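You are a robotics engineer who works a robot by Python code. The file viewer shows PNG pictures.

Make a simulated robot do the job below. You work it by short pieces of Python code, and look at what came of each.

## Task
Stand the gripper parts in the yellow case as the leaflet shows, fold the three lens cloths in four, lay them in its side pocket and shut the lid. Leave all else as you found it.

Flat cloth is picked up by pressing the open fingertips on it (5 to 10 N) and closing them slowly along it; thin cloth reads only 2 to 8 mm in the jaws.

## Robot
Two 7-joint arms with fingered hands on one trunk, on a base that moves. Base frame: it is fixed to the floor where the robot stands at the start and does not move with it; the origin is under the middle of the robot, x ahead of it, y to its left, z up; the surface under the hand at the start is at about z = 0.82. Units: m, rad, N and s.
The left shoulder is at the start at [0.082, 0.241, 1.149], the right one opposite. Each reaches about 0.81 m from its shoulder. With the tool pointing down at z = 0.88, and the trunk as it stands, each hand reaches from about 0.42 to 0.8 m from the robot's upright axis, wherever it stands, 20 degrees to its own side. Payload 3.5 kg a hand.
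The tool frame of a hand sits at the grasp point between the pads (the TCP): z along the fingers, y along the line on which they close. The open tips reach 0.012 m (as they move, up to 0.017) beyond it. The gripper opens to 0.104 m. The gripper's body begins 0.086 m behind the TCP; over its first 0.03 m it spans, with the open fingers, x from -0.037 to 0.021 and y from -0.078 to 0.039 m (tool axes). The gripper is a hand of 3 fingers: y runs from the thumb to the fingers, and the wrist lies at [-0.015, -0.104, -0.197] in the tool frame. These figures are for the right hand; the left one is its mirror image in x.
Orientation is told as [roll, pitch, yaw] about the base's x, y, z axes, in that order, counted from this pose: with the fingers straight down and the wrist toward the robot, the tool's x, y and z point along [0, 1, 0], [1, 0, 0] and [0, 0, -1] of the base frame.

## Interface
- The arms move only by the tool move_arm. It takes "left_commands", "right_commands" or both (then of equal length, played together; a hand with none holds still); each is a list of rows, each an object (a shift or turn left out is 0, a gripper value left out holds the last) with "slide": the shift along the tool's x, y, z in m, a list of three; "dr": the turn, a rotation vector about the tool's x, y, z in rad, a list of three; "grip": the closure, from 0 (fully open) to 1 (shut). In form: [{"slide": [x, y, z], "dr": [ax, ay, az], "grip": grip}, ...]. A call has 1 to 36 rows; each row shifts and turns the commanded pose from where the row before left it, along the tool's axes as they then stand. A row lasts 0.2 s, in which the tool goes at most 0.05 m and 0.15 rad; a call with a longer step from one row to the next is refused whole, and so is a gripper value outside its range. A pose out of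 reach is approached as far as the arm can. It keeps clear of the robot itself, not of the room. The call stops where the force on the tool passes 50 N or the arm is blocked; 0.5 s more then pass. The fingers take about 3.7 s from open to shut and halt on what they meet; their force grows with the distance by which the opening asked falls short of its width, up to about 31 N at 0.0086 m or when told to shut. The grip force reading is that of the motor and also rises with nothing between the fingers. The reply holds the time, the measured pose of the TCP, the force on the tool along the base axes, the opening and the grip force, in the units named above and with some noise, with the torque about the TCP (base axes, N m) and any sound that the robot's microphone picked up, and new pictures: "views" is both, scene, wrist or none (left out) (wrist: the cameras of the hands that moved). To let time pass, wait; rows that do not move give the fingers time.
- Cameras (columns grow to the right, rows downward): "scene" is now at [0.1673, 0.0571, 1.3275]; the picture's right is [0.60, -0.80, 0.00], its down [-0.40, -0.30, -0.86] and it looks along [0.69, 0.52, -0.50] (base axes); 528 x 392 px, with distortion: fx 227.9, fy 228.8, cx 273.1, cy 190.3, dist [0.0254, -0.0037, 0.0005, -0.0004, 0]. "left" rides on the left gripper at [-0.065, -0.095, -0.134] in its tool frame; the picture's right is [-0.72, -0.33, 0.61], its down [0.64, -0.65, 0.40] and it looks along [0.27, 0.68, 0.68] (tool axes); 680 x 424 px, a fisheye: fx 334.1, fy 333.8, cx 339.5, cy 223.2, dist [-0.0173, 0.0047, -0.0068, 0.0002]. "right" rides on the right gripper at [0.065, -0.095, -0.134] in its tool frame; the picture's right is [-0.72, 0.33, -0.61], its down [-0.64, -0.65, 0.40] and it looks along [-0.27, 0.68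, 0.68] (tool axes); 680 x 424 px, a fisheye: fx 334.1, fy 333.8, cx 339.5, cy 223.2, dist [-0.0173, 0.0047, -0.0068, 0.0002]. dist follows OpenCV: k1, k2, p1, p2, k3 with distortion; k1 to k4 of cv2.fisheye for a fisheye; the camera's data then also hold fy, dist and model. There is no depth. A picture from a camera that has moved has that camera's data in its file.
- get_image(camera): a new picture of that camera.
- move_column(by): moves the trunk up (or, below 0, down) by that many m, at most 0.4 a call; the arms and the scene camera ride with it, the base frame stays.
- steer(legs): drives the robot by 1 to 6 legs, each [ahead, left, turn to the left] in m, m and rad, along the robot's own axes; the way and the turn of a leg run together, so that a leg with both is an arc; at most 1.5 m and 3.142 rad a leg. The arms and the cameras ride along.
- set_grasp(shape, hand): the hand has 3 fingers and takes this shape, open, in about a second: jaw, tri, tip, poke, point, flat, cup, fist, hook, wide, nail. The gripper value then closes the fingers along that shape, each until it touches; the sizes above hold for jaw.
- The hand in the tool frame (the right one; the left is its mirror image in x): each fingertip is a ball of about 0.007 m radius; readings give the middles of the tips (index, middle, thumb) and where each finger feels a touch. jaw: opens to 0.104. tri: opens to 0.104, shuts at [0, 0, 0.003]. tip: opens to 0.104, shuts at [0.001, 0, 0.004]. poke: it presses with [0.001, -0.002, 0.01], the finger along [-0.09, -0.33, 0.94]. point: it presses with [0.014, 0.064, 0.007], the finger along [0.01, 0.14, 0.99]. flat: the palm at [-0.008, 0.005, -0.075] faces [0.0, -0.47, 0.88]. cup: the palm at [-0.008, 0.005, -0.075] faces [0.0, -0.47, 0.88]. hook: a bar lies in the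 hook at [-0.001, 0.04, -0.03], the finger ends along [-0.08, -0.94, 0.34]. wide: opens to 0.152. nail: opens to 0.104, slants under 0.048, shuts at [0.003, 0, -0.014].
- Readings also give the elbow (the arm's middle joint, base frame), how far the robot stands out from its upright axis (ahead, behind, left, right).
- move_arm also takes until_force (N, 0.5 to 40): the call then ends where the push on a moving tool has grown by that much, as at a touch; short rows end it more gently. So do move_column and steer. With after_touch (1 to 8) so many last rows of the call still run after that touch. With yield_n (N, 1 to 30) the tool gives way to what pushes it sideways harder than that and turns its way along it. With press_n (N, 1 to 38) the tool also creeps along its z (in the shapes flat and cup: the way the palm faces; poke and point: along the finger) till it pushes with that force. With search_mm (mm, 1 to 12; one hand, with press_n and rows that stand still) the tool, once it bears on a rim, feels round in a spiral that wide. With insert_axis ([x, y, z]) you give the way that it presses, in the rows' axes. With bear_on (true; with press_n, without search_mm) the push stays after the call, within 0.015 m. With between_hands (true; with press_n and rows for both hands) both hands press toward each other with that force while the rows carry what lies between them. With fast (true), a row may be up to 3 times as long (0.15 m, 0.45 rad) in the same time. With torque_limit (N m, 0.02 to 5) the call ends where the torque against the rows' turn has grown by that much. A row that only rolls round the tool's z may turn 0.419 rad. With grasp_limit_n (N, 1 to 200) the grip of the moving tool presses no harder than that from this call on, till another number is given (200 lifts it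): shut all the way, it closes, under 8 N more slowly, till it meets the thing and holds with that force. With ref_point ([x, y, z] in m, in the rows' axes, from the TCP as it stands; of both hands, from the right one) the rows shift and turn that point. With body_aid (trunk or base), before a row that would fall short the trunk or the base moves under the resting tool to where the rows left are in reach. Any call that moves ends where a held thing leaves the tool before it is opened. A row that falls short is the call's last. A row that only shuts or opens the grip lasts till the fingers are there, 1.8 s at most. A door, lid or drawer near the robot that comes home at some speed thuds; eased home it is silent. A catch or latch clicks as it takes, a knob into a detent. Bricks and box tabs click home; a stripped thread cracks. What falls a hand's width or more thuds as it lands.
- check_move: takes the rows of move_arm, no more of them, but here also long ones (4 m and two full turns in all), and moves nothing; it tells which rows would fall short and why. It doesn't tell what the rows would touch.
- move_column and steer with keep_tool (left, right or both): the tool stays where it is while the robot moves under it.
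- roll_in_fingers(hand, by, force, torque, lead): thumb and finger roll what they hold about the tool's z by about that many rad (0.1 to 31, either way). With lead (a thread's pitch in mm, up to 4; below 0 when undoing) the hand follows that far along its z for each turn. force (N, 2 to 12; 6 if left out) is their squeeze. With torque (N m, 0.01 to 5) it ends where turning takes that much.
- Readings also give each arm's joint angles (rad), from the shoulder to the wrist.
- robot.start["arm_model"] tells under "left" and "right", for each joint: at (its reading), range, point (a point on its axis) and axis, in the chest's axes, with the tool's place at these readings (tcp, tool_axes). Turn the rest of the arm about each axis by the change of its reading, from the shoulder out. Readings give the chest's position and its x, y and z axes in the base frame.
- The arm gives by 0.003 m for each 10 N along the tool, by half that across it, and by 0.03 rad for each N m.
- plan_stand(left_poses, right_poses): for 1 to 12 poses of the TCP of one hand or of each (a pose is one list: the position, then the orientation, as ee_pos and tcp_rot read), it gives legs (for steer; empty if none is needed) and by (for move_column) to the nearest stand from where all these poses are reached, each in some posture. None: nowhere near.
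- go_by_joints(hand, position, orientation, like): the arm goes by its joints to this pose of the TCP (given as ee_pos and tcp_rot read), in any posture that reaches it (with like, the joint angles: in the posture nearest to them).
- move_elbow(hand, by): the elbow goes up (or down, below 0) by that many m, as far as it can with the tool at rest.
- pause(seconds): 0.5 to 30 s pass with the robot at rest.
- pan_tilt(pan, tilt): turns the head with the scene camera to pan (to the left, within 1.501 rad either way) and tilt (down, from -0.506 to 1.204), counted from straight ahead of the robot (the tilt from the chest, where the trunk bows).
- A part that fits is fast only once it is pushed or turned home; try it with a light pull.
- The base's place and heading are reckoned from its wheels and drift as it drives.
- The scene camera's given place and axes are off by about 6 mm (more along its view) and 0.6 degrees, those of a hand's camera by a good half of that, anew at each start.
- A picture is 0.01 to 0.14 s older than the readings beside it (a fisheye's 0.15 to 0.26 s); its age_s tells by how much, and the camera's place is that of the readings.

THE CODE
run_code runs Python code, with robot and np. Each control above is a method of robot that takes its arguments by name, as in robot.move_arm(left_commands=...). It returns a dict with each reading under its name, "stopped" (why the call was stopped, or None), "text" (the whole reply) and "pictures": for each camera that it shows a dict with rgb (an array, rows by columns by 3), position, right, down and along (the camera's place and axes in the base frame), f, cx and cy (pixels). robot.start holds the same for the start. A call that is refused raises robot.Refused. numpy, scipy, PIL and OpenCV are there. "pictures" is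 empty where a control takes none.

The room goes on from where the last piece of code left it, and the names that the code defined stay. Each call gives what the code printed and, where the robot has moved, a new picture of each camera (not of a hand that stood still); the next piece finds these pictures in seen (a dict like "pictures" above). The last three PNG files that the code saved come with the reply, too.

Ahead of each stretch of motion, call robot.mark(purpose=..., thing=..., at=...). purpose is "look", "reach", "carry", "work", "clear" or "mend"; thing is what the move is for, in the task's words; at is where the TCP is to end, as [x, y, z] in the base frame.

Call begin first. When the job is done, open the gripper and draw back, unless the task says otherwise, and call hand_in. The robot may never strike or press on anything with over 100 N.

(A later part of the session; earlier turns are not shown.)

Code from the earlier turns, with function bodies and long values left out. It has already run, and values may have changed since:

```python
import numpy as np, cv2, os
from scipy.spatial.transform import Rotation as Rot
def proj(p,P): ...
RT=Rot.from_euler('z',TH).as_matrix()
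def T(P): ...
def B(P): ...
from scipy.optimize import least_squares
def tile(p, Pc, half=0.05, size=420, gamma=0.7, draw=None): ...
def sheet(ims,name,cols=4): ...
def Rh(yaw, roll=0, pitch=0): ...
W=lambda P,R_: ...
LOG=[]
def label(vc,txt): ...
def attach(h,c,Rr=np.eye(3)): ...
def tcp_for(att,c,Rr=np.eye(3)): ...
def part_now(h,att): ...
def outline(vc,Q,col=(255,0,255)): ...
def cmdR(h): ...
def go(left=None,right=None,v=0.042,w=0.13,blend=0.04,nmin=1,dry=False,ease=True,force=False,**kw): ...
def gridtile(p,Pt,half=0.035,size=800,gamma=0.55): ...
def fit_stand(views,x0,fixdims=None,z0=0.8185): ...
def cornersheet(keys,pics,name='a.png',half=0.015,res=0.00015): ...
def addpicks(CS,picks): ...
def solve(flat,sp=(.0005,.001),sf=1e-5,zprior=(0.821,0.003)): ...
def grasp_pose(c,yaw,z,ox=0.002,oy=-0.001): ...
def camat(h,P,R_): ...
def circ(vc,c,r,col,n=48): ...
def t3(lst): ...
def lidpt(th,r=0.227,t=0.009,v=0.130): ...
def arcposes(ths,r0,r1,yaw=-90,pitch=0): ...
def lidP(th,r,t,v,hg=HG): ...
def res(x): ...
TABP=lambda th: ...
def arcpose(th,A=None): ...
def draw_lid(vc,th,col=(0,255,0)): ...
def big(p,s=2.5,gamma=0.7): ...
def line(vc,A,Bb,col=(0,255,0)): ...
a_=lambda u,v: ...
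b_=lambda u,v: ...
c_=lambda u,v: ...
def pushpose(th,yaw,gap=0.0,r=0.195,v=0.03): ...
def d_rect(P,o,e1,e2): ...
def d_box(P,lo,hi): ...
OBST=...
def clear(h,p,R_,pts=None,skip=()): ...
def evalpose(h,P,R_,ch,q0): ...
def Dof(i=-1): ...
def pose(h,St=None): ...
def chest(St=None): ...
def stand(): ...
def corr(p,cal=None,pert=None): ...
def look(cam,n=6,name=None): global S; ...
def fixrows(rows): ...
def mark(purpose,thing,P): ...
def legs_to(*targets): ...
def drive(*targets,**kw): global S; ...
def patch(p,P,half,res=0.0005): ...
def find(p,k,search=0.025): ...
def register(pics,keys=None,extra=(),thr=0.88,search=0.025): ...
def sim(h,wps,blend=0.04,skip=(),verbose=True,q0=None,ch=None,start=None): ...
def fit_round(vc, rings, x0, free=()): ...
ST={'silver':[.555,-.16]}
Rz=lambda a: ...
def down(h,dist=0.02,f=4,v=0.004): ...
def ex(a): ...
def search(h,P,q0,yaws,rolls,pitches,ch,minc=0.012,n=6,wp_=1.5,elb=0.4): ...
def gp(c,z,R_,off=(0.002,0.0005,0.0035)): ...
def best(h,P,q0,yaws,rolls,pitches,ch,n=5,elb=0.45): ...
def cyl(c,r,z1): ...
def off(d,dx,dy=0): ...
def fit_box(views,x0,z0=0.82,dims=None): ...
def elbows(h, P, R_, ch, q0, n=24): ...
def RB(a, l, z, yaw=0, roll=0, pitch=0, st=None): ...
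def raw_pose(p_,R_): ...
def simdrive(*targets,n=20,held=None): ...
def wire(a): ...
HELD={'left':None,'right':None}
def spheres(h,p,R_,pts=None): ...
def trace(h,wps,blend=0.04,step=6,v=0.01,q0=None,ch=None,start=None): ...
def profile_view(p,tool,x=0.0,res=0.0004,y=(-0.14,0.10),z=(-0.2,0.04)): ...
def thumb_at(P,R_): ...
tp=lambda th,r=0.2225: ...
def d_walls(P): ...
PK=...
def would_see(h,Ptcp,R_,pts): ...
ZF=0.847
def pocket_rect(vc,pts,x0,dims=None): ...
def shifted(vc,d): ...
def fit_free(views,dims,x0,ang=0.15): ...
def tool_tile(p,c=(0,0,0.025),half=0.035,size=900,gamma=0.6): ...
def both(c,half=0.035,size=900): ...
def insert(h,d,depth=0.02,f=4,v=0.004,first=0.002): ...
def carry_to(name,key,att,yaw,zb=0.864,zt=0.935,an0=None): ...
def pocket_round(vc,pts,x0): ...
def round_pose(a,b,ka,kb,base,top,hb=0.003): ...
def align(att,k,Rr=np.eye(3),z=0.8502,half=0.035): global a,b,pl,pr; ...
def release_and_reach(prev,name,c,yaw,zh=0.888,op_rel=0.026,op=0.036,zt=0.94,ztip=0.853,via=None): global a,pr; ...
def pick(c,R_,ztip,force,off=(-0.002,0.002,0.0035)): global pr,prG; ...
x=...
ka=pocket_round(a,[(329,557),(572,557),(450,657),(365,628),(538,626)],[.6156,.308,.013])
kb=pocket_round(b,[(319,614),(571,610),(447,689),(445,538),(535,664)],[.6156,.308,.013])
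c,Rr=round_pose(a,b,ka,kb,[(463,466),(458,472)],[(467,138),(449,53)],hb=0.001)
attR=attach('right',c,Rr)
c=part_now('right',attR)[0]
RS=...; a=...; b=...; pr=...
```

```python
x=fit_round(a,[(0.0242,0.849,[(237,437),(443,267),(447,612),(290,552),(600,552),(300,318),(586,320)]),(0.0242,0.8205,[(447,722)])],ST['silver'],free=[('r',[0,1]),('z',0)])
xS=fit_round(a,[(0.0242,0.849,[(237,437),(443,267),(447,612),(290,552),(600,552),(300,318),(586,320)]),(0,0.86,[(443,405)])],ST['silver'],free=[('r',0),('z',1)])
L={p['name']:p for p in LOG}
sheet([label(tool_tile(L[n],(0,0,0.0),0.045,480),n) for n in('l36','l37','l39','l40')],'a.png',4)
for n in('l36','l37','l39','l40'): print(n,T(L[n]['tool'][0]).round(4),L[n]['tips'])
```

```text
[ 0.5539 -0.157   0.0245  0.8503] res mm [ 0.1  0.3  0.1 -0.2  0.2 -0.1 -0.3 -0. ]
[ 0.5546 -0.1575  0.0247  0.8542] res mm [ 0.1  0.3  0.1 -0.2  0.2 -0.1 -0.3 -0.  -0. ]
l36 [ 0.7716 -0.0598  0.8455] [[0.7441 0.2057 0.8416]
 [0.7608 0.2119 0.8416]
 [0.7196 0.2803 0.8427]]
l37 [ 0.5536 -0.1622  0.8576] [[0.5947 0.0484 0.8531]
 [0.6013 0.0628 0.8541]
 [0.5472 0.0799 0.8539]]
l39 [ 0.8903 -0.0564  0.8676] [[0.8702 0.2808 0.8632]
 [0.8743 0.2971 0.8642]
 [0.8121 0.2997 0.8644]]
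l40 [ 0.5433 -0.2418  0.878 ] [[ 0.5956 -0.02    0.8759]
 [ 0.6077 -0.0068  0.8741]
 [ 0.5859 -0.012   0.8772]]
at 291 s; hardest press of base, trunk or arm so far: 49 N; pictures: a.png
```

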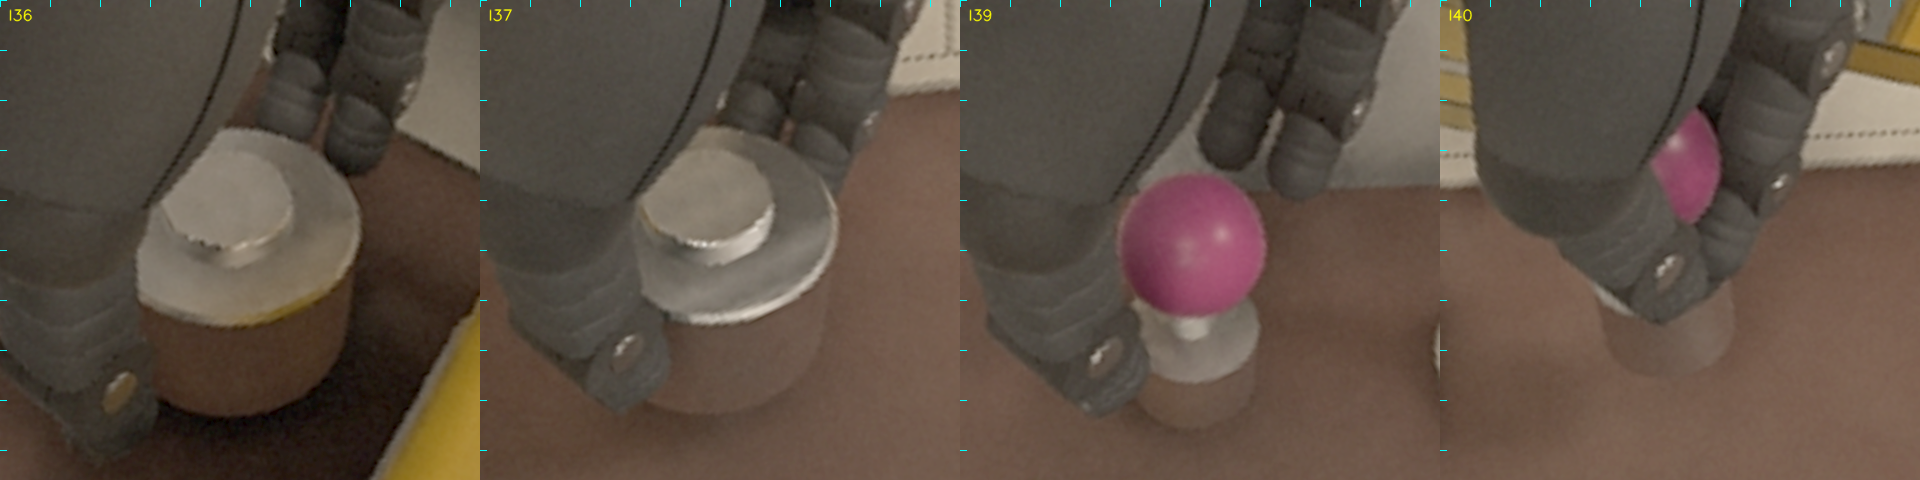

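```python
ST['silver']=x[:2]; PK['silver']=(0.554,0.151)
G=gp(x[:2],0.844,RS,off=(-0.0015,0.0005,0.0035)); sim('right',[G])
if pick(x[:2],RS,0.844,25,off=(-0.0015,0.0005,0.0035)):
    attS=attach('right',[*x[:2],0.82]); del OBST['silver']; HELD['right']=(np.array([0,0,0.006]),0.026)
    p_,Rn=pose('right'); P0=T(p_); G=tcp_for(attS,[*PK['silver'],0.866],Rz(62)); PG=T(G[0])
    wr=[W([P0[0],P0[1]+0.003,0.865],Rn),W([P0[0],P0[1]+0.012,0.905],Rh(6)),W([0.556,-0.08,0.935],Rh(20)),W([0.558,0.12,0.93],Rh(58)),(G[0]+[0,0,0.02],G[1]),G]
    sim('right',wr,blend=0.025); mark('carry','silver part',PG-[0,0,0.035])
    r=go(right=dict(wps=wr),blend=0.025,v=0.035)
    pr=look('right'); pl=look('left'); a,b=both([*PK['silver'],0.872],0.055); sheet([label(a,'r'),label(b,'l')],'a.png',2); print(part_now('right',attS)[0])
```

```text
sim err 0.000 mg 0.38 [ 1.49  1.31 -1.67  2.09  0.7  -1.01  1.24] {'table': (0.033, 'finger', [0.55, -0.16, 0.85]), 'mag': (0.018, 'finger', [0.55, -0.16, 0.86]), 'silver': (-0.007, 'finger', [0.55, -0.16, 0.85])}
check(3 rows): every row is in reach
t 291.6 stopped: None
right T [ 0.5538 -0.1552  0.8474] rpy [0.3 0.1 2.9] F [0.1, -0.1, 0.2] op 0.0653 gf 0.1 q [ 1.54  1.31 -1.73  2.09  0.71 -1.    1.25]
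  > right joints allow a turn about the tool's z of: [2.094, -3.665]
  > hardest press of base, trunk or arm so far: 49 N
  > stops so far: 1
t 293.5 stopped: None
right T [ 0.5541 -0.1553  0.8473] rpy [0.3 0.1 2.9] F [0.5, -0.3, 0.2] op 0.0367 gf 24.8 q [ 1.54  1.31 -1.73  2.09  0.71 -1.    1.25]
  > left_mean force: [-0.1, 1.61, 0.81]
  > right_mean force: [0.04, -0.17, 0.25]
  > right_touch: [[0.0052, 0.0206, 0.0036], [-0.0106, 0.0206, 0.0041], [-0.0002, -0.0253, 0.0031]]
  > right joints allow a turn about the tool's z of: [2.094, -3.665]
  > hardest press of base, trunk or arm so far: 49 N
  > stops so far: 1
[[0.0051, 0.0207, 0.0035], [-0.0103, 0.0209, 0.0039], [-0.0002, -0.0251, 0.0029]] 0.0365
sim err 0.000 mg 0.36 [ 1.65  0.55 -1.64  1.64  1.35 -0.83  0.23] {'case': (0.013, 'held', [0.55, 0.15, 0.89]), 'table': (0.007, 'held', [0.55, -0.15, 0.86]), 'mag': (0.007, 'held', [0.55, -0.15, 0.86]), 'white': (0.03, 'held', [0.55, 0.15, 0.89])}
check(13 rows): every row is in reach
t 296.9 stopped: None
right T [0.5524 0.1525 0.8937] rpy [ 0.2  0.1 64.9] F [-0.3, 0.1, -1.6] op 0.0363 gf 25.1 q [ 1.64  0.55 -1.63  1.64  1.34 -0.83  0.24]
  > right_touch: [[0.0055, 0.0215, 0.0036], [-0.0092, 0.0207, 0.004], [-0.0004, -0.0244, 0.0027]]
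  > right joints allow a turn about the tool's z of: [2.793, -1.396]
  > hardest press of base, trunk or arm so far: 49 N
  > stops so far: 1
[0.5538 0.1515 0.8664]
at 297 s; hardest press of base, trunk or arm so far: 49 N; pictures: scene, right, b.png, a.png
```

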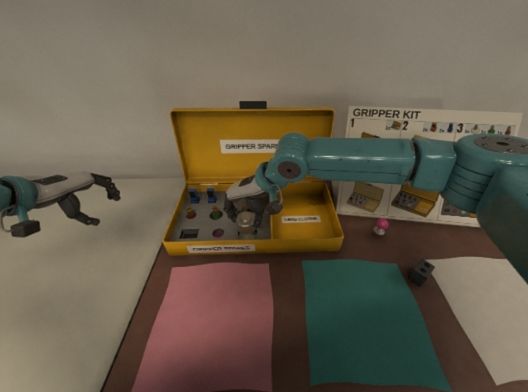

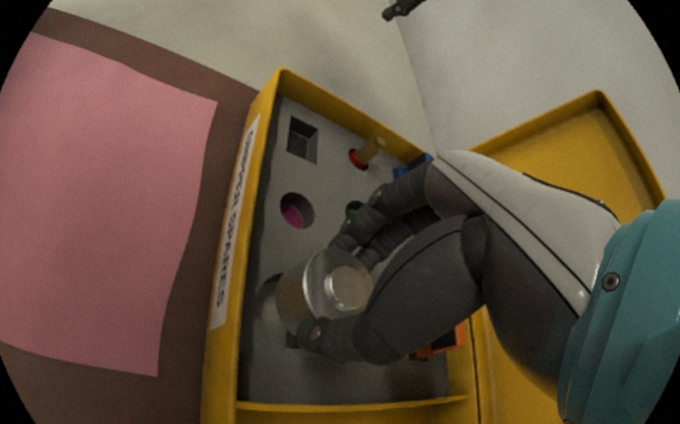

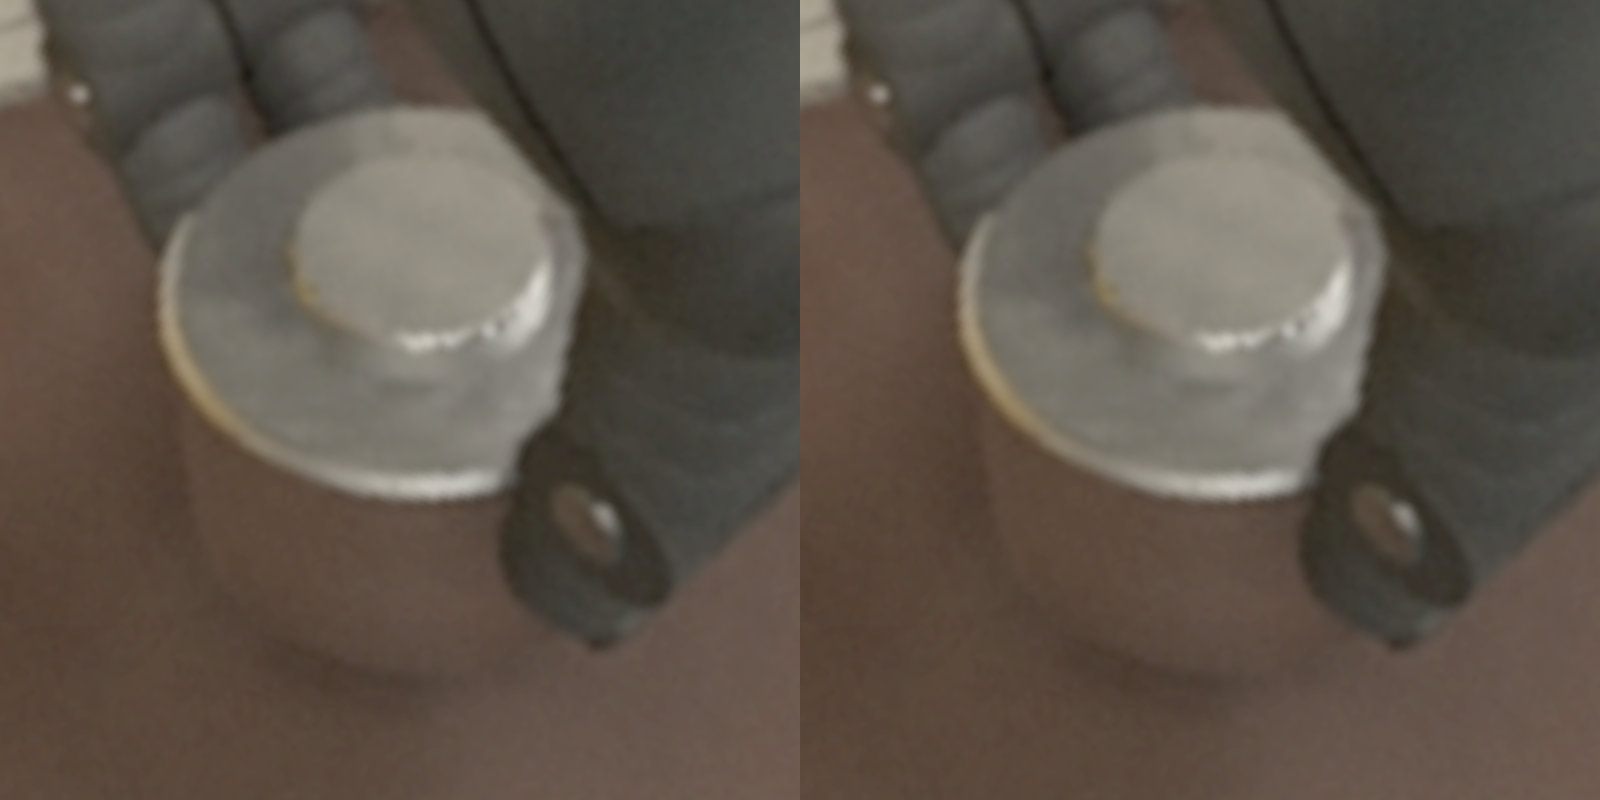

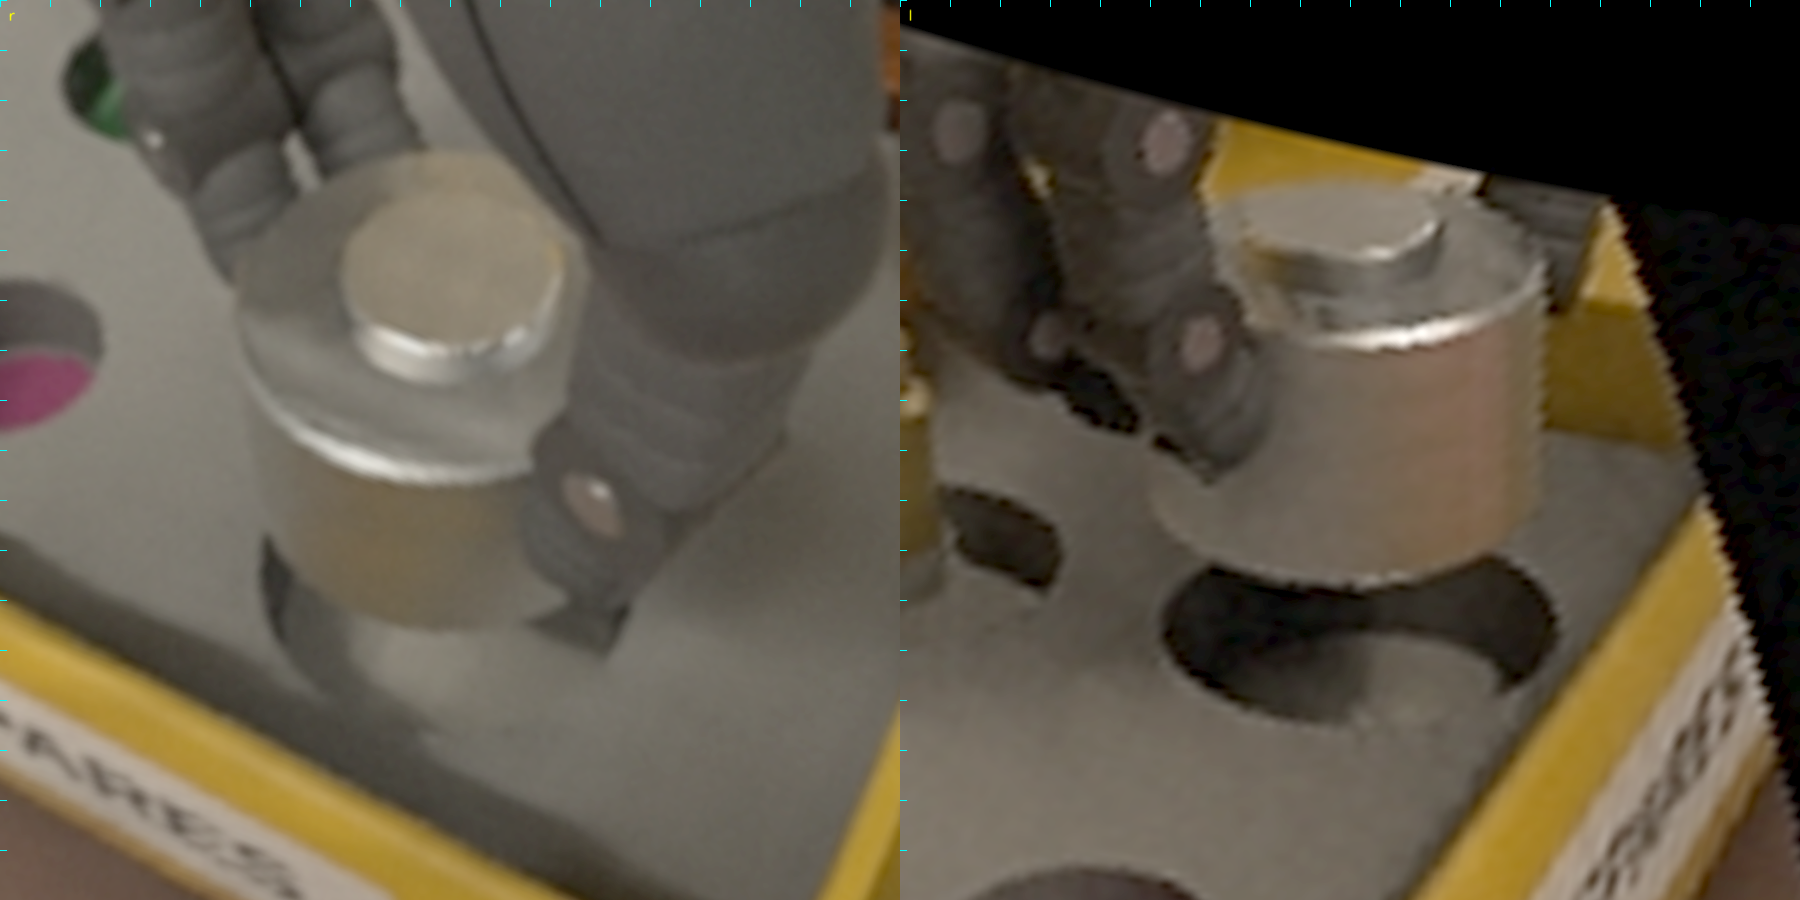

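```python
def fit_cyl(views,x0,free_h=()):
    # views: (vc,[(radius,height,pixels)]); pose = base centre + tilt
    def res(x):
        Rr=Rot.from_rotvec([x[3],x[4],0]).as_matrix(); n=RT@Rr[:,2]; o=[]
        for vc,rings in views:
            for r_,h_,pts in rings:
                if isinstance(h_,str): h_=x[5+free_h.index(h_)]
                cc=B(x[:3]+Rr[:,2]*h_)
                if r_==0: o+=list((proj(vc,cc)-pts[0])/4); continue
                an=np.linspace(0,2*np.pi,720); ring=proj(vc,cc+(RT@Rr@np.array([np.cos(an),np.sin(an),0*an])).T*r_); mid=proj(vc,cc)
                for q in np.array(pts,float):
                    dd=np.linalg.norm(ring-q,axis=1); i=dd.argmin(); tg=ring[(i+1)%720]-ring[i-1]; nn=np.array([tg[1],-tg[0]])/np.linalg.norm(tg); nn*=np.sign(nn@(ring[i]-mid)); o.append(nn@(q-ring[i])/4)
        return np.r_[o,x[3:5]/0.1]
    s=least_squares(res,x0,x_scale=.001,diff_step=1e-4); x=s.x; print('base',x[:3].round(4),'tilt',np.degrees(x[3:5]).round(1),x[5:].round(4),'res',s.fun.round(1)); return x[:3],Rot.from_rotvec([x[3],x[4],0]).as_matrix()
ka=pocket_round(a,[(260,575),(283,658),(325,696),(630,605),(607,660)],[.554,.151,.025])
kb=pocket_round(b,[(260,630),(659,632),(320,700),(440,723),(610,687)],[.554,.151,.025])
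b2=shifted(b,ka[:2]-kb[:2]); rS=0.024
c,Rr=fit_cyl([(a,[(rS,0.0005,[(445,630),(330,590),(290,545)]),(rS,0.0295,[(234,315),(445,486),(300,440),(320,188)]),(0,'t',[(452,268)])]),
              (b2,[(rS,0.0005,[(252,497),(637,502),(445,590),(320,568),(570,570)]),(rS,0.0295,[(645,268),(460,348),(580,328)]),(0,'t',[(441,220)])])],[.554,.151,.866,0.001,0.001,0.036],('t',))
t1,t2=both([*PK['silver'],0.872],0.055); t2=shifted(t2,ka[:2]-kb[:2])
for t_ in(t1,t2):
    circ(t_,B([*ka[:2],ZF]),ka[2],(255,0,0)); circ(t_,B(c),rS,(0,255,0)); circ(t_,B(c+Rr[:,2]*0.0295),rS,(0,255,0))
sheet([t1,t2],'a.png',2)
```

```text
pocket [0.553  0.1509 0.025 ] res 0.25
pocket [0.5539 0.1487 0.0253] res 0.53
base [0.5554 0.1513 0.8655] tilt [-1.   0.1] [0.0362] res [-1.  -1.9 -2.5  0.  -0.4 -0.9  2.4 -0.9  0.9 -1.7  1.7  2.6  1.5  3.6  1.9 -1.9 -0.5 -1.3 -0.7 -0.2  0. ]
at 297 s; hardest press of base, trunk or arm so far: 49 N; pictures: a.png
```

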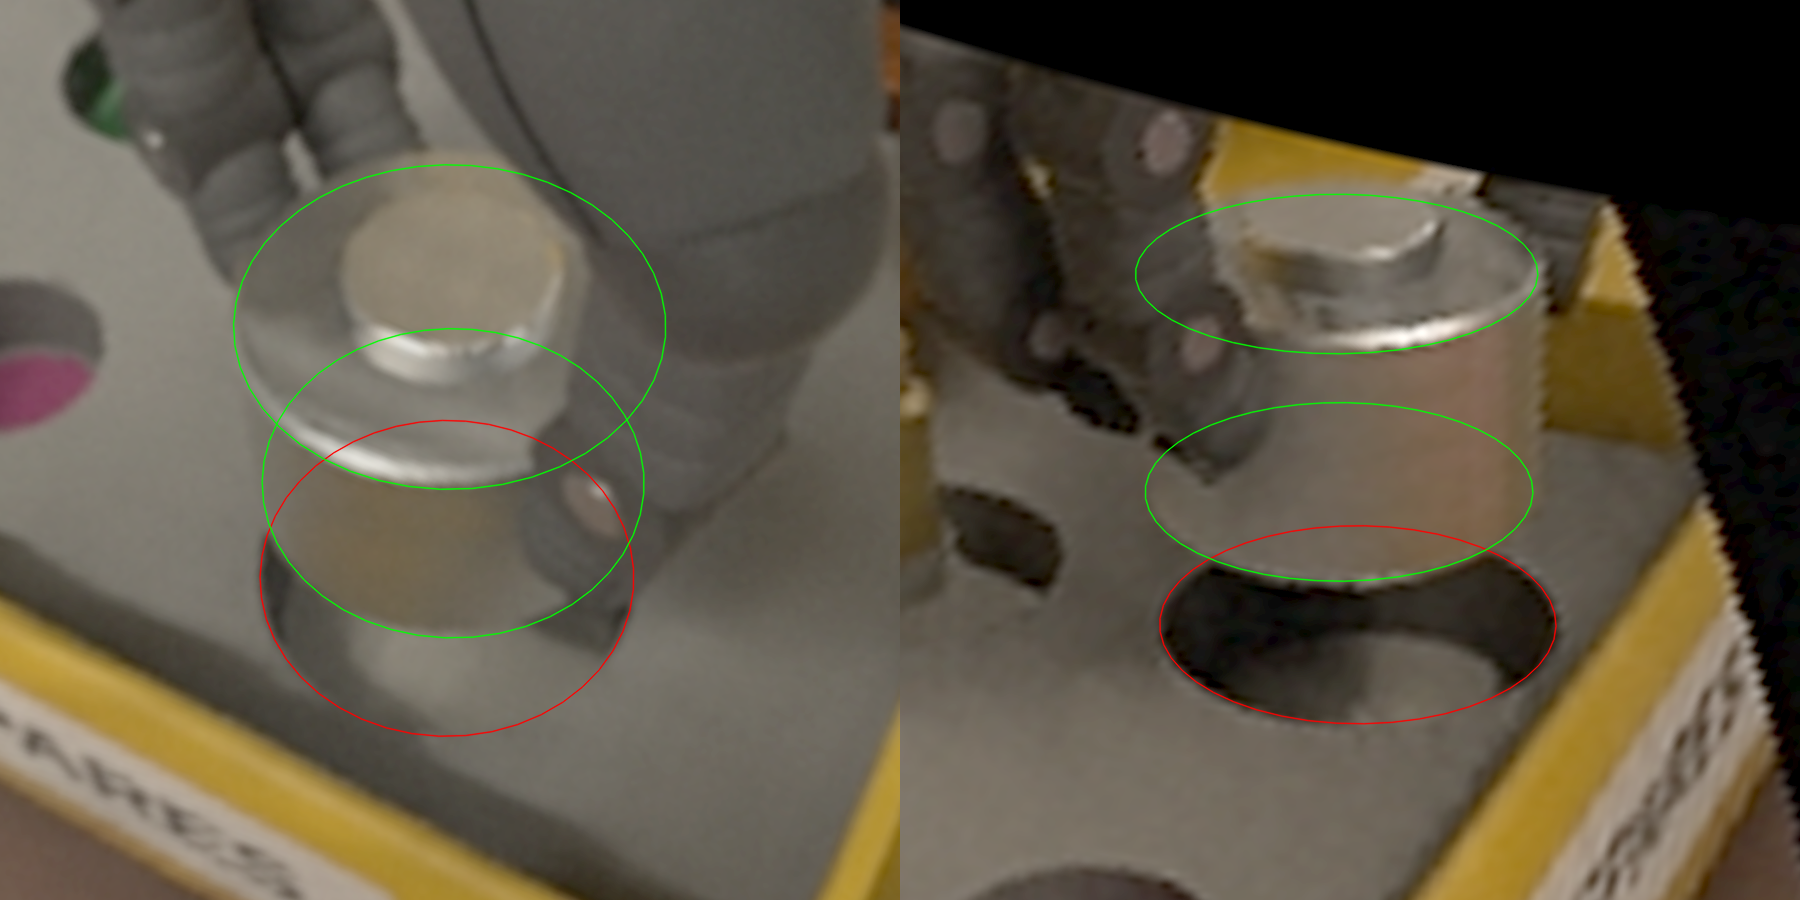

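```python
attS=attach('right',c+[-0.0002,0.0002,0],Rot.from_rotvec(np.radians([-0.5,0,0])).as_matrix()); d=align(attS,ka,half=0.04,z=0.8505)
```

```text
check(2 rows): every row is in reach
t 298.2 stopped: None
right T [0.5503 0.1508 0.879 ] rpy [ 0.4 -0.4 64.8] F [-0.3, -0.2, -1.2] op 0.0363 gf 24.8 q [ 1.61  0.56 -1.64  1.65  1.3  -0.8   0.25]
  > right_touch: [[0.0043, 0.021, 0.0036], [-0.0098, 0.0211, 0.0039], [-0.0006, -0.0252, 0.0029]]
  > right joints allow a turn about the tool's z of: [2.793, -1.396]
  > hardest press of base, trunk or arm so far: 49 N
  > stops so far: 1
part [0.5529 0.1506 0.8501] to go [0.0001 0.0003]
at 299 s; hardest press of base, trunk or arm so far: 49 N; pictures: scene, right, a.png
```

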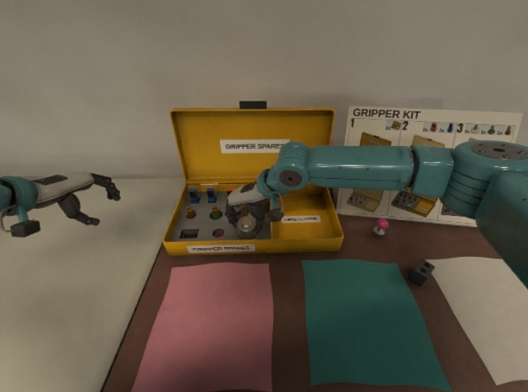

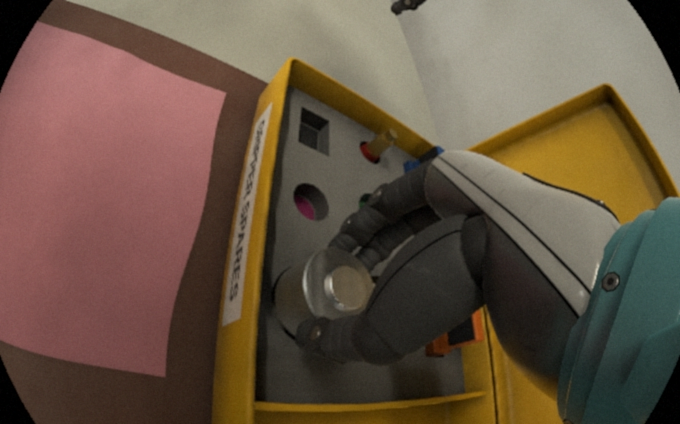

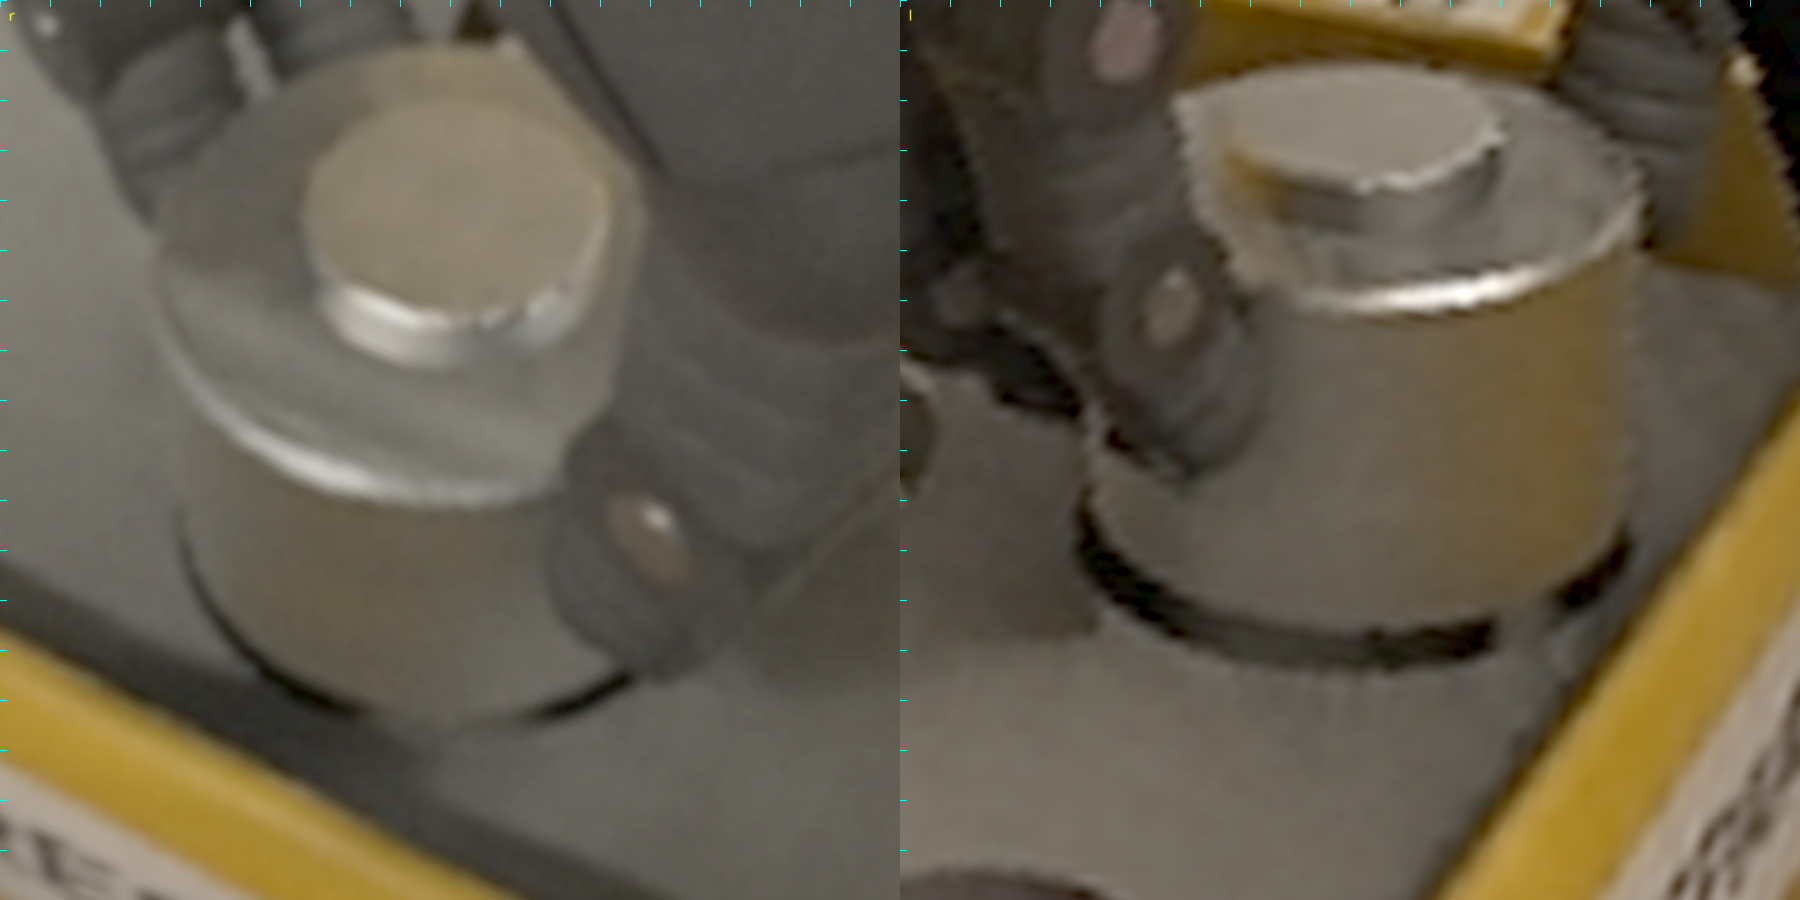

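```python
def stretch(vc,lo=2,hi=98):
    im=vc['rgb'].astype(float); l,h=np.percentile(im,[lo,hi]); vc['rgb']=np.clip((im-l)/(h-l)*255,0,255).astype(np.uint8); return vc
pr=look('right',n=16); pl=look('left',n=16)
a,b=both([*ka[:2],0.849],0.03,950); stretch(a,1,85); stretch(b,1,85)
a2,b2=both([*ka[:2],0.849],0.03,950); stretch(a2,1,85); stretch(b2,1,85); b2=shifted(b2,ka[:2]-kb[:2]); c,Rr=part_now('right',attS)
for t_ in(a2,b2): circ(t_,B([*ka[:2],ZF]),ka[2],(255,0,0)); circ(t_,B(c+[0,0,0.0005]),rS,(0,255,0))
sheet([label(a,'r'),label(b,'l'),a2,b2],'a.png',2)
```

```text
at 299 s; hardest press of base, trunk or arm so far: 49 N; pictures: a.png
```

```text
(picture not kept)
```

```python
insert('right',(0.0005,0.0003),0.0195,f=4,first=0.0015); c=part_now('right',attS)[0]; print(c)
pr=look('right'); pl=look('left'); a,b=both([*ka[:2],0.856],0.045); sheet([a,b],'a.png',2)
```

```text
check(5 rows): every row is in reach
t 300.2 stopped: None
right T [0.5502 0.1516 0.8606] rpy [ 0.3 -0.4 64.8] F [-0.2, -0.7, 2.1] op 0.0363 gf 24.6 q [ 1.57  0.55 -1.65  1.62  1.27 -0.77  0.24]
  > right_touch: [[0.0048, 0.0208, 0.0037], [-0.0108, 0.0203, 0.005], [0.0004, -0.0262, 0.0035]]
  > right joints allow a turn about the tool's z of: [2.793, -1.396]
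  > hardest press of base, trunk or arm so far: 49 N
  > stops so far: 1
[0.5531 0.151  0.8324]
at 301 s; hardest press of base, trunk or arm so far: 49 N; pictures: scene, right, a.png
```

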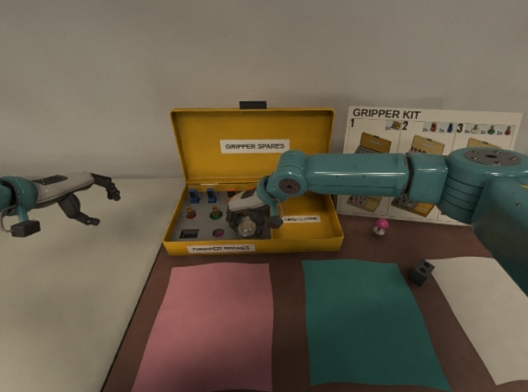

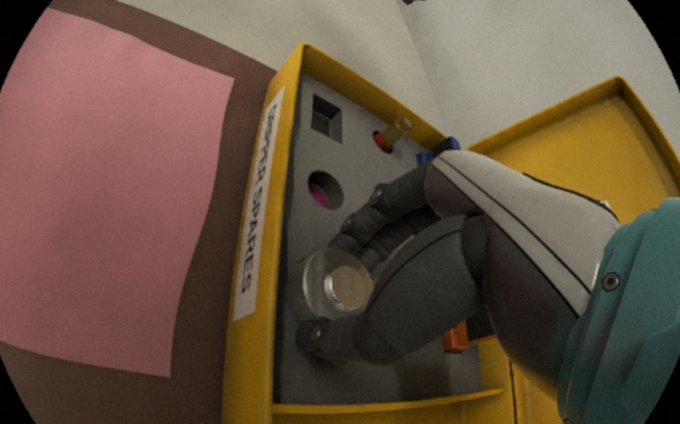

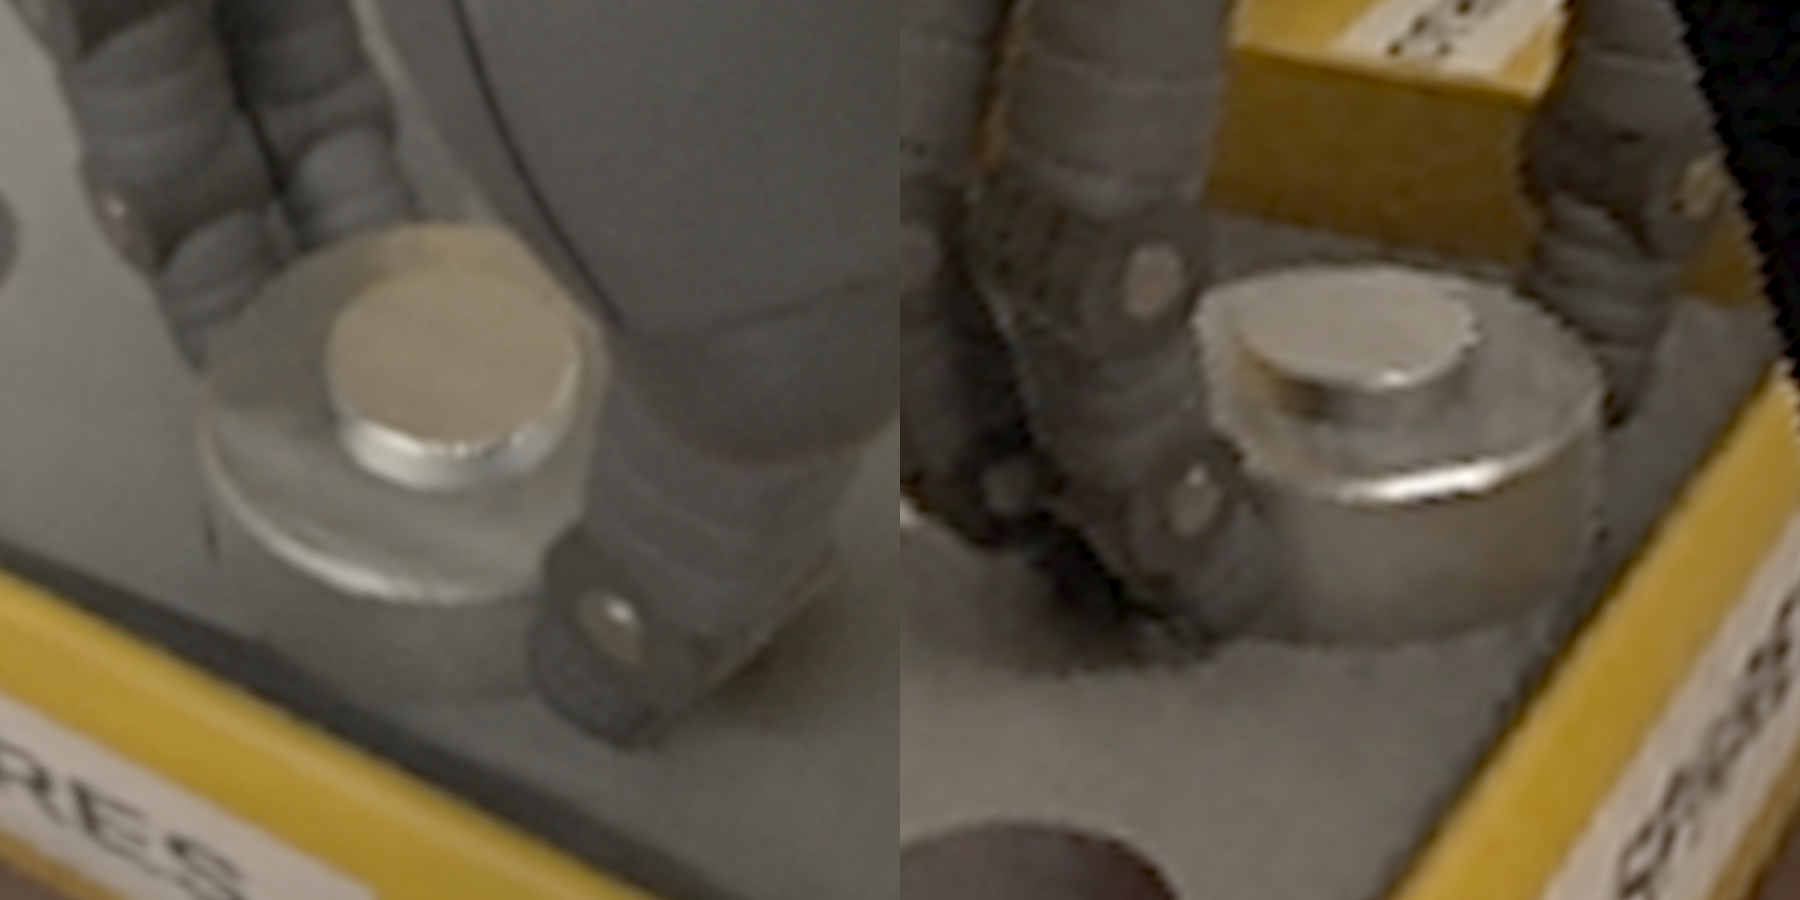

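```python
OBST['silver']=cyl(ka[:2],0.024,0.868); ST['mag']=np.array([0.5535,-0.197])
RM=release_and_reach('silver part','magenta ball part',ST['mag'],0,zh=0.897,op_rel=0.055,op=0.046,ztip=0.838,zt=0.93)
a=tile(pr,B([*ST['mag'],0.85]),0.045,900,0.6); sheet([label(a,'r')],'b.png',1)
```

```text
t 303.0 stopped: None
right T [0.5501 0.1516 0.8607] rpy [ 0.3 -0.4 64.8] F [-0.2, -0.2, 1.0] op 0.0559 gf 0.0 q [ 1.57  0.55 -1.65  1.62  1.27 -0.77  0.24]
  > left_mean force: [0.38, 1.58, 0.57]
  > right_mean force: [-0.19, 0.03, 0.77]
  > right_touch: [-, [-0.0086, 0.0338, 0.0118], -]
  > right joints allow a turn about the tool's z of: [2.793, -1.396]
  > hardest press of base, trunk or arm so far: 49 N
  > stops so far: 1
sim err 0.000 mg 0.36 [ 1.63  1.44 -1.66  2.12  0.88 -1.05  1.1 ] {'case': (0.015, 'thumb', [0.55, 0.15, 0.87]), 'mag': (0.024, 'finger', [0.55, -0.2, 0.9]), 'white': (0.035, 'finger', [0.55, 0.15, 0.87]), 'silver': (0.01, 'finger', [0.55, 0.15, 0.87])}
check(12 rows): every row is in reach
t 305.8 stopped: None
right T [ 0.5537 -0.1972  0.8948] rpy [0.2 0.  0.3] F [-0.1, -0.3, 0.3] op 0.0462 gf 0.1 q [ 1.59  1.45 -1.62  2.12  0.88 -1.04  1.09]
  > right joints allow a turn about the tool's z of: [2.094, -3.665]
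  > hardest press of base, trunk or arm so far: 49 N
  > stops so far: 1
elbow [ 0.2387 -0.4051  1.14  ]
at 306 s; hardest press of base, trunk or arm so far: 49 N; pictures: scene, right, a.png, b.png
```

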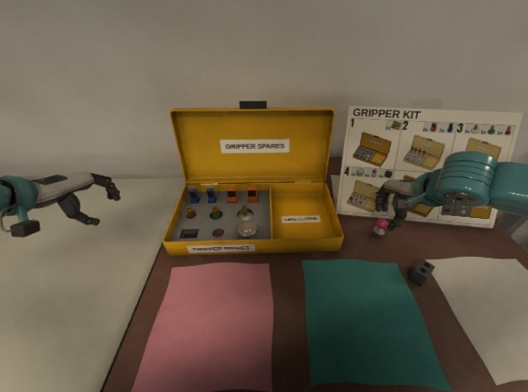

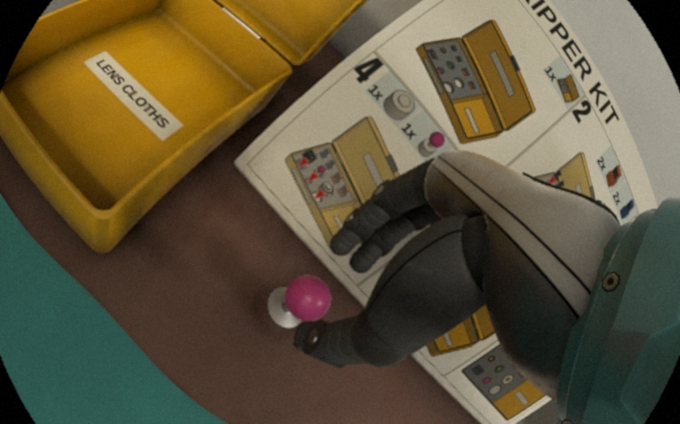

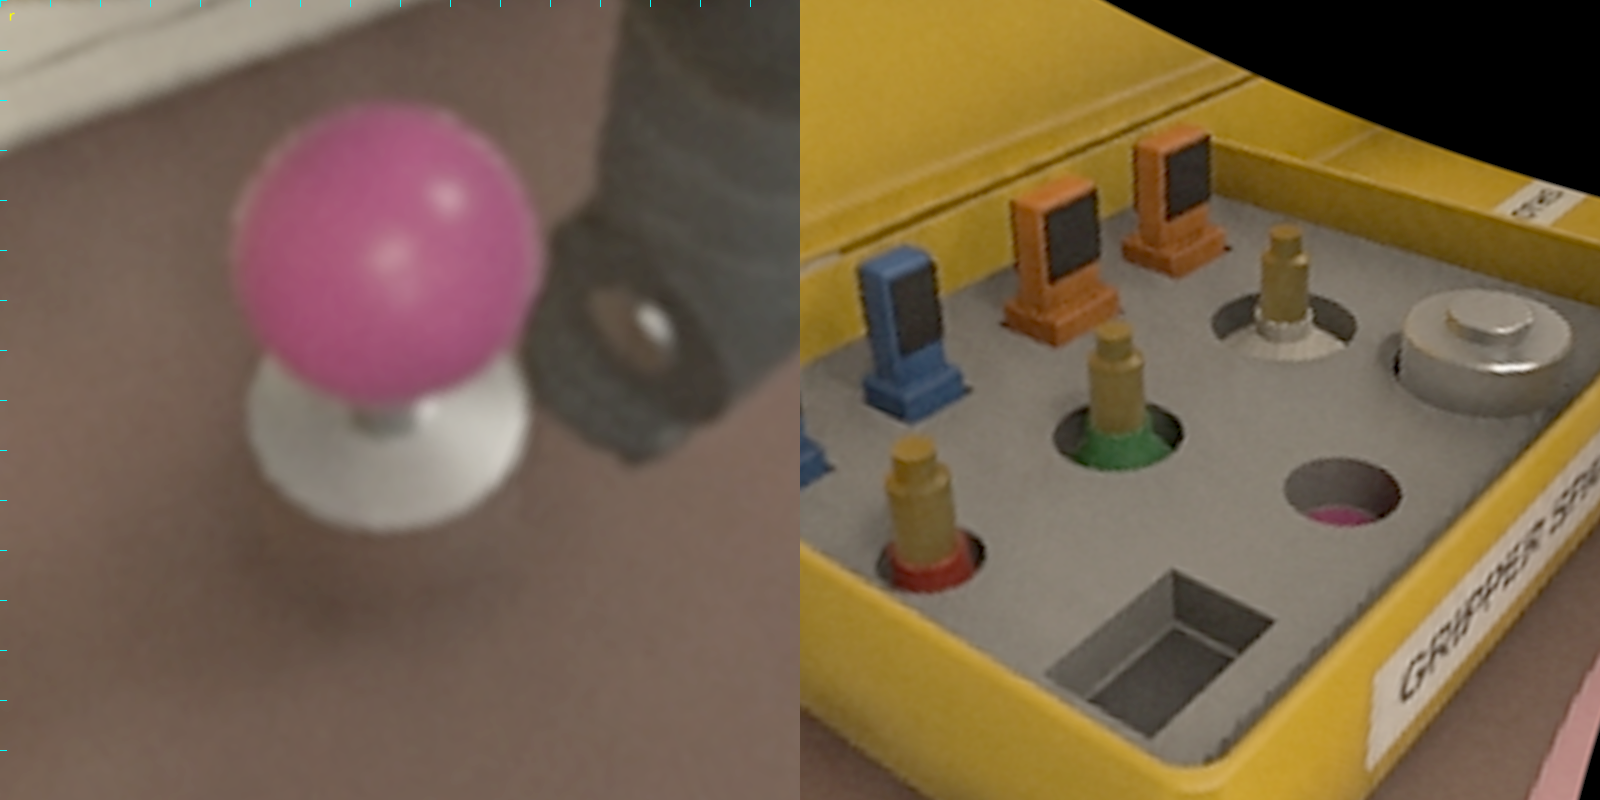

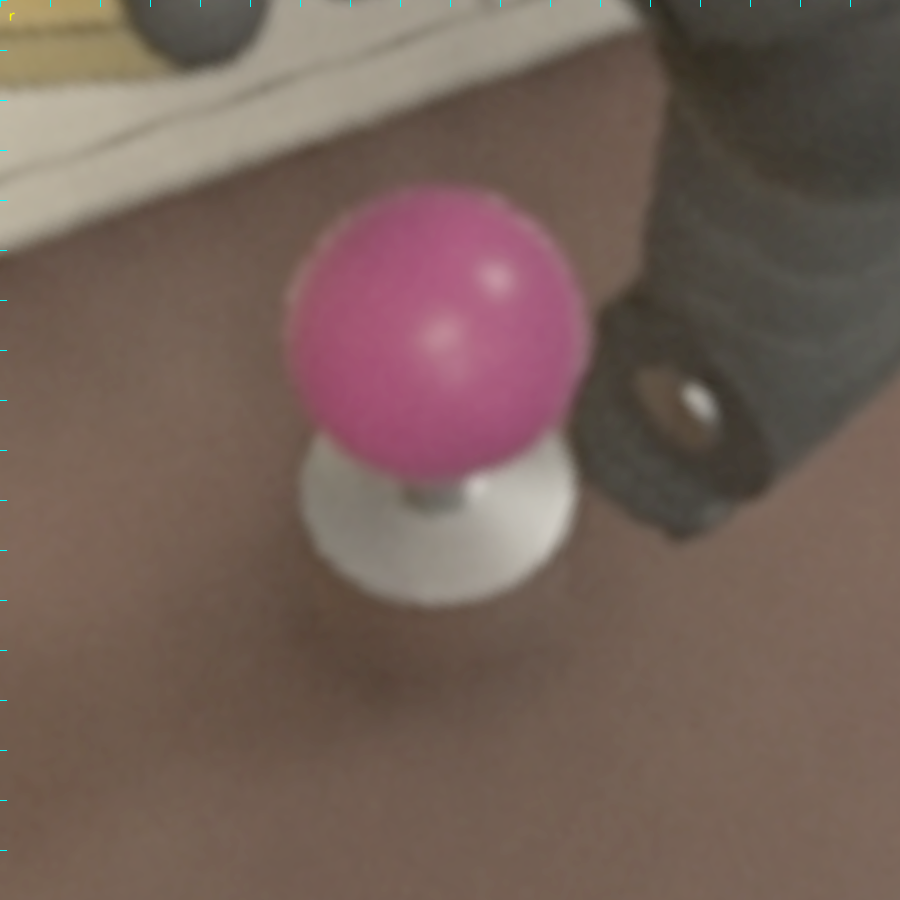

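```python
x=fit_round(a,[(0.0143,0.837,[(299,492),(579,492),(439,606),(340,570),(538,570)]),(0,0.865,[(439,333)])],ST['mag'],free=[('r',0),('z',1)])
ST['mag']=x[:2]; PK['mag']=(0.5528,0.225); del OBST['mag']
if pick(x[:2],RM,0.8335,20,off=(-0.0015,0.001,0.0035)):
    attM=attach('right',[*x[:2],0.82]); HELD['right']=(np.array([0,0,0.005]),0.016)
    wr=carry_to('magenta ball part','mag',attM,40,zb=0.866,zt=0.925)
    r=go(right=dict(wps=wr),blend=0.03,v=0.038)
    pr=look('right'); pl=look('left'); a,b=both([*PK['mag'],0.876],0.05); sheet([label(a,'r'),label(b,'l')],'a.png',2); print(part_now('right',attM)[0])
```

```text
[ 0.5576 -0.1985  0.0148  0.8638] res mm [ 0.  -0.   0.1 -0.  -0.1 -0.  -0.1]
check(3 rows): every row is in reach
t 307.3 stopped: None
right T [ 0.5566 -0.1974  0.8371] rpy [ 0.2  0.  -0.2] F [-0.4, -0.1, 0.1] op 0.0462 gf 0.0 q [ 1.46  1.39 -1.67  2.05  0.71 -0.93  1.22]
  > right joints allow a turn about the tool's z of: [2.269, -0.524]
  > hardest press of base, trunk or arm so far: 49 N
  > stops so far: 1
t 309.1 stopped: None
right T [ 0.5564 -0.1974  0.8373] rpy [ 0.2  0.  -0.2] F [-0.3, -0.1, 0.4] op 0.0193 gf 17.0 q [ 1.46  1.39 -1.67  2.05  0.71 -0.93  1.22]
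  > left_mean force: [0.15, 1.78, 0.75]
  > right_mean force: [-0.29, -0.02, 0.35]
  > right_touch: [[0.0037, 0.0128, 0.004], [-0.0079, 0.0106, 0.0039], [0.0002, -0.0143, 0.0029]]
  > right joints allow a turn about the tool's z of: [2.269, -0.524]
  > hardest press of base, trunk or arm so far: 49 N
  > stops so far: 1
[[0.0038, 0.0129, 0.0037], [-0.0076, 0.0106, 0.004], [0.0007, -0.0136, 0.0031]] 0.0191
sim err 0.000 mg 0.36 [ 1.59  0.28 -1.6   1.55  0.92 -1.06  0.94] {'case': (0.015, 'held', [0.55, 0.23, 0.88]), 'table': (0.008, 'held', [0.56, -0.2, 0.85]), 'green': (0.033, 'finger', [0.55, 0.23, 0.88]), 'silver': (0.034, 'held', [0.55, 0.19, 0.92])}
check(15 rows): every row is in reach
t 313.1 stopped: None
right T [0.5516 0.2253 0.8831] rpy [-0.2 -0.1 39.8] F [-0.3, 0.0, -0.3] op 0.0193 gf 14.2 q [ 1.61  0.28 -1.63  1.55  0.92 -1.05  0.96]
  > right_touch: [[0.0041, 0.0132, 0.0039], [-0.0082, 0.0114, 0.0038], [0.0012, -0.0138, 0.0035]]
  > right joints allow a turn about the tool's z of: [1.745, -1.571]
  > hardest press of base, trunk or arm so far: 49 N
  > stops so far: 1
[0.5532 0.2251 0.8657]
at 314 s; hardest press of base, trunk or arm so far: 49 N; pictures: scene, right, b.png, a.png
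```

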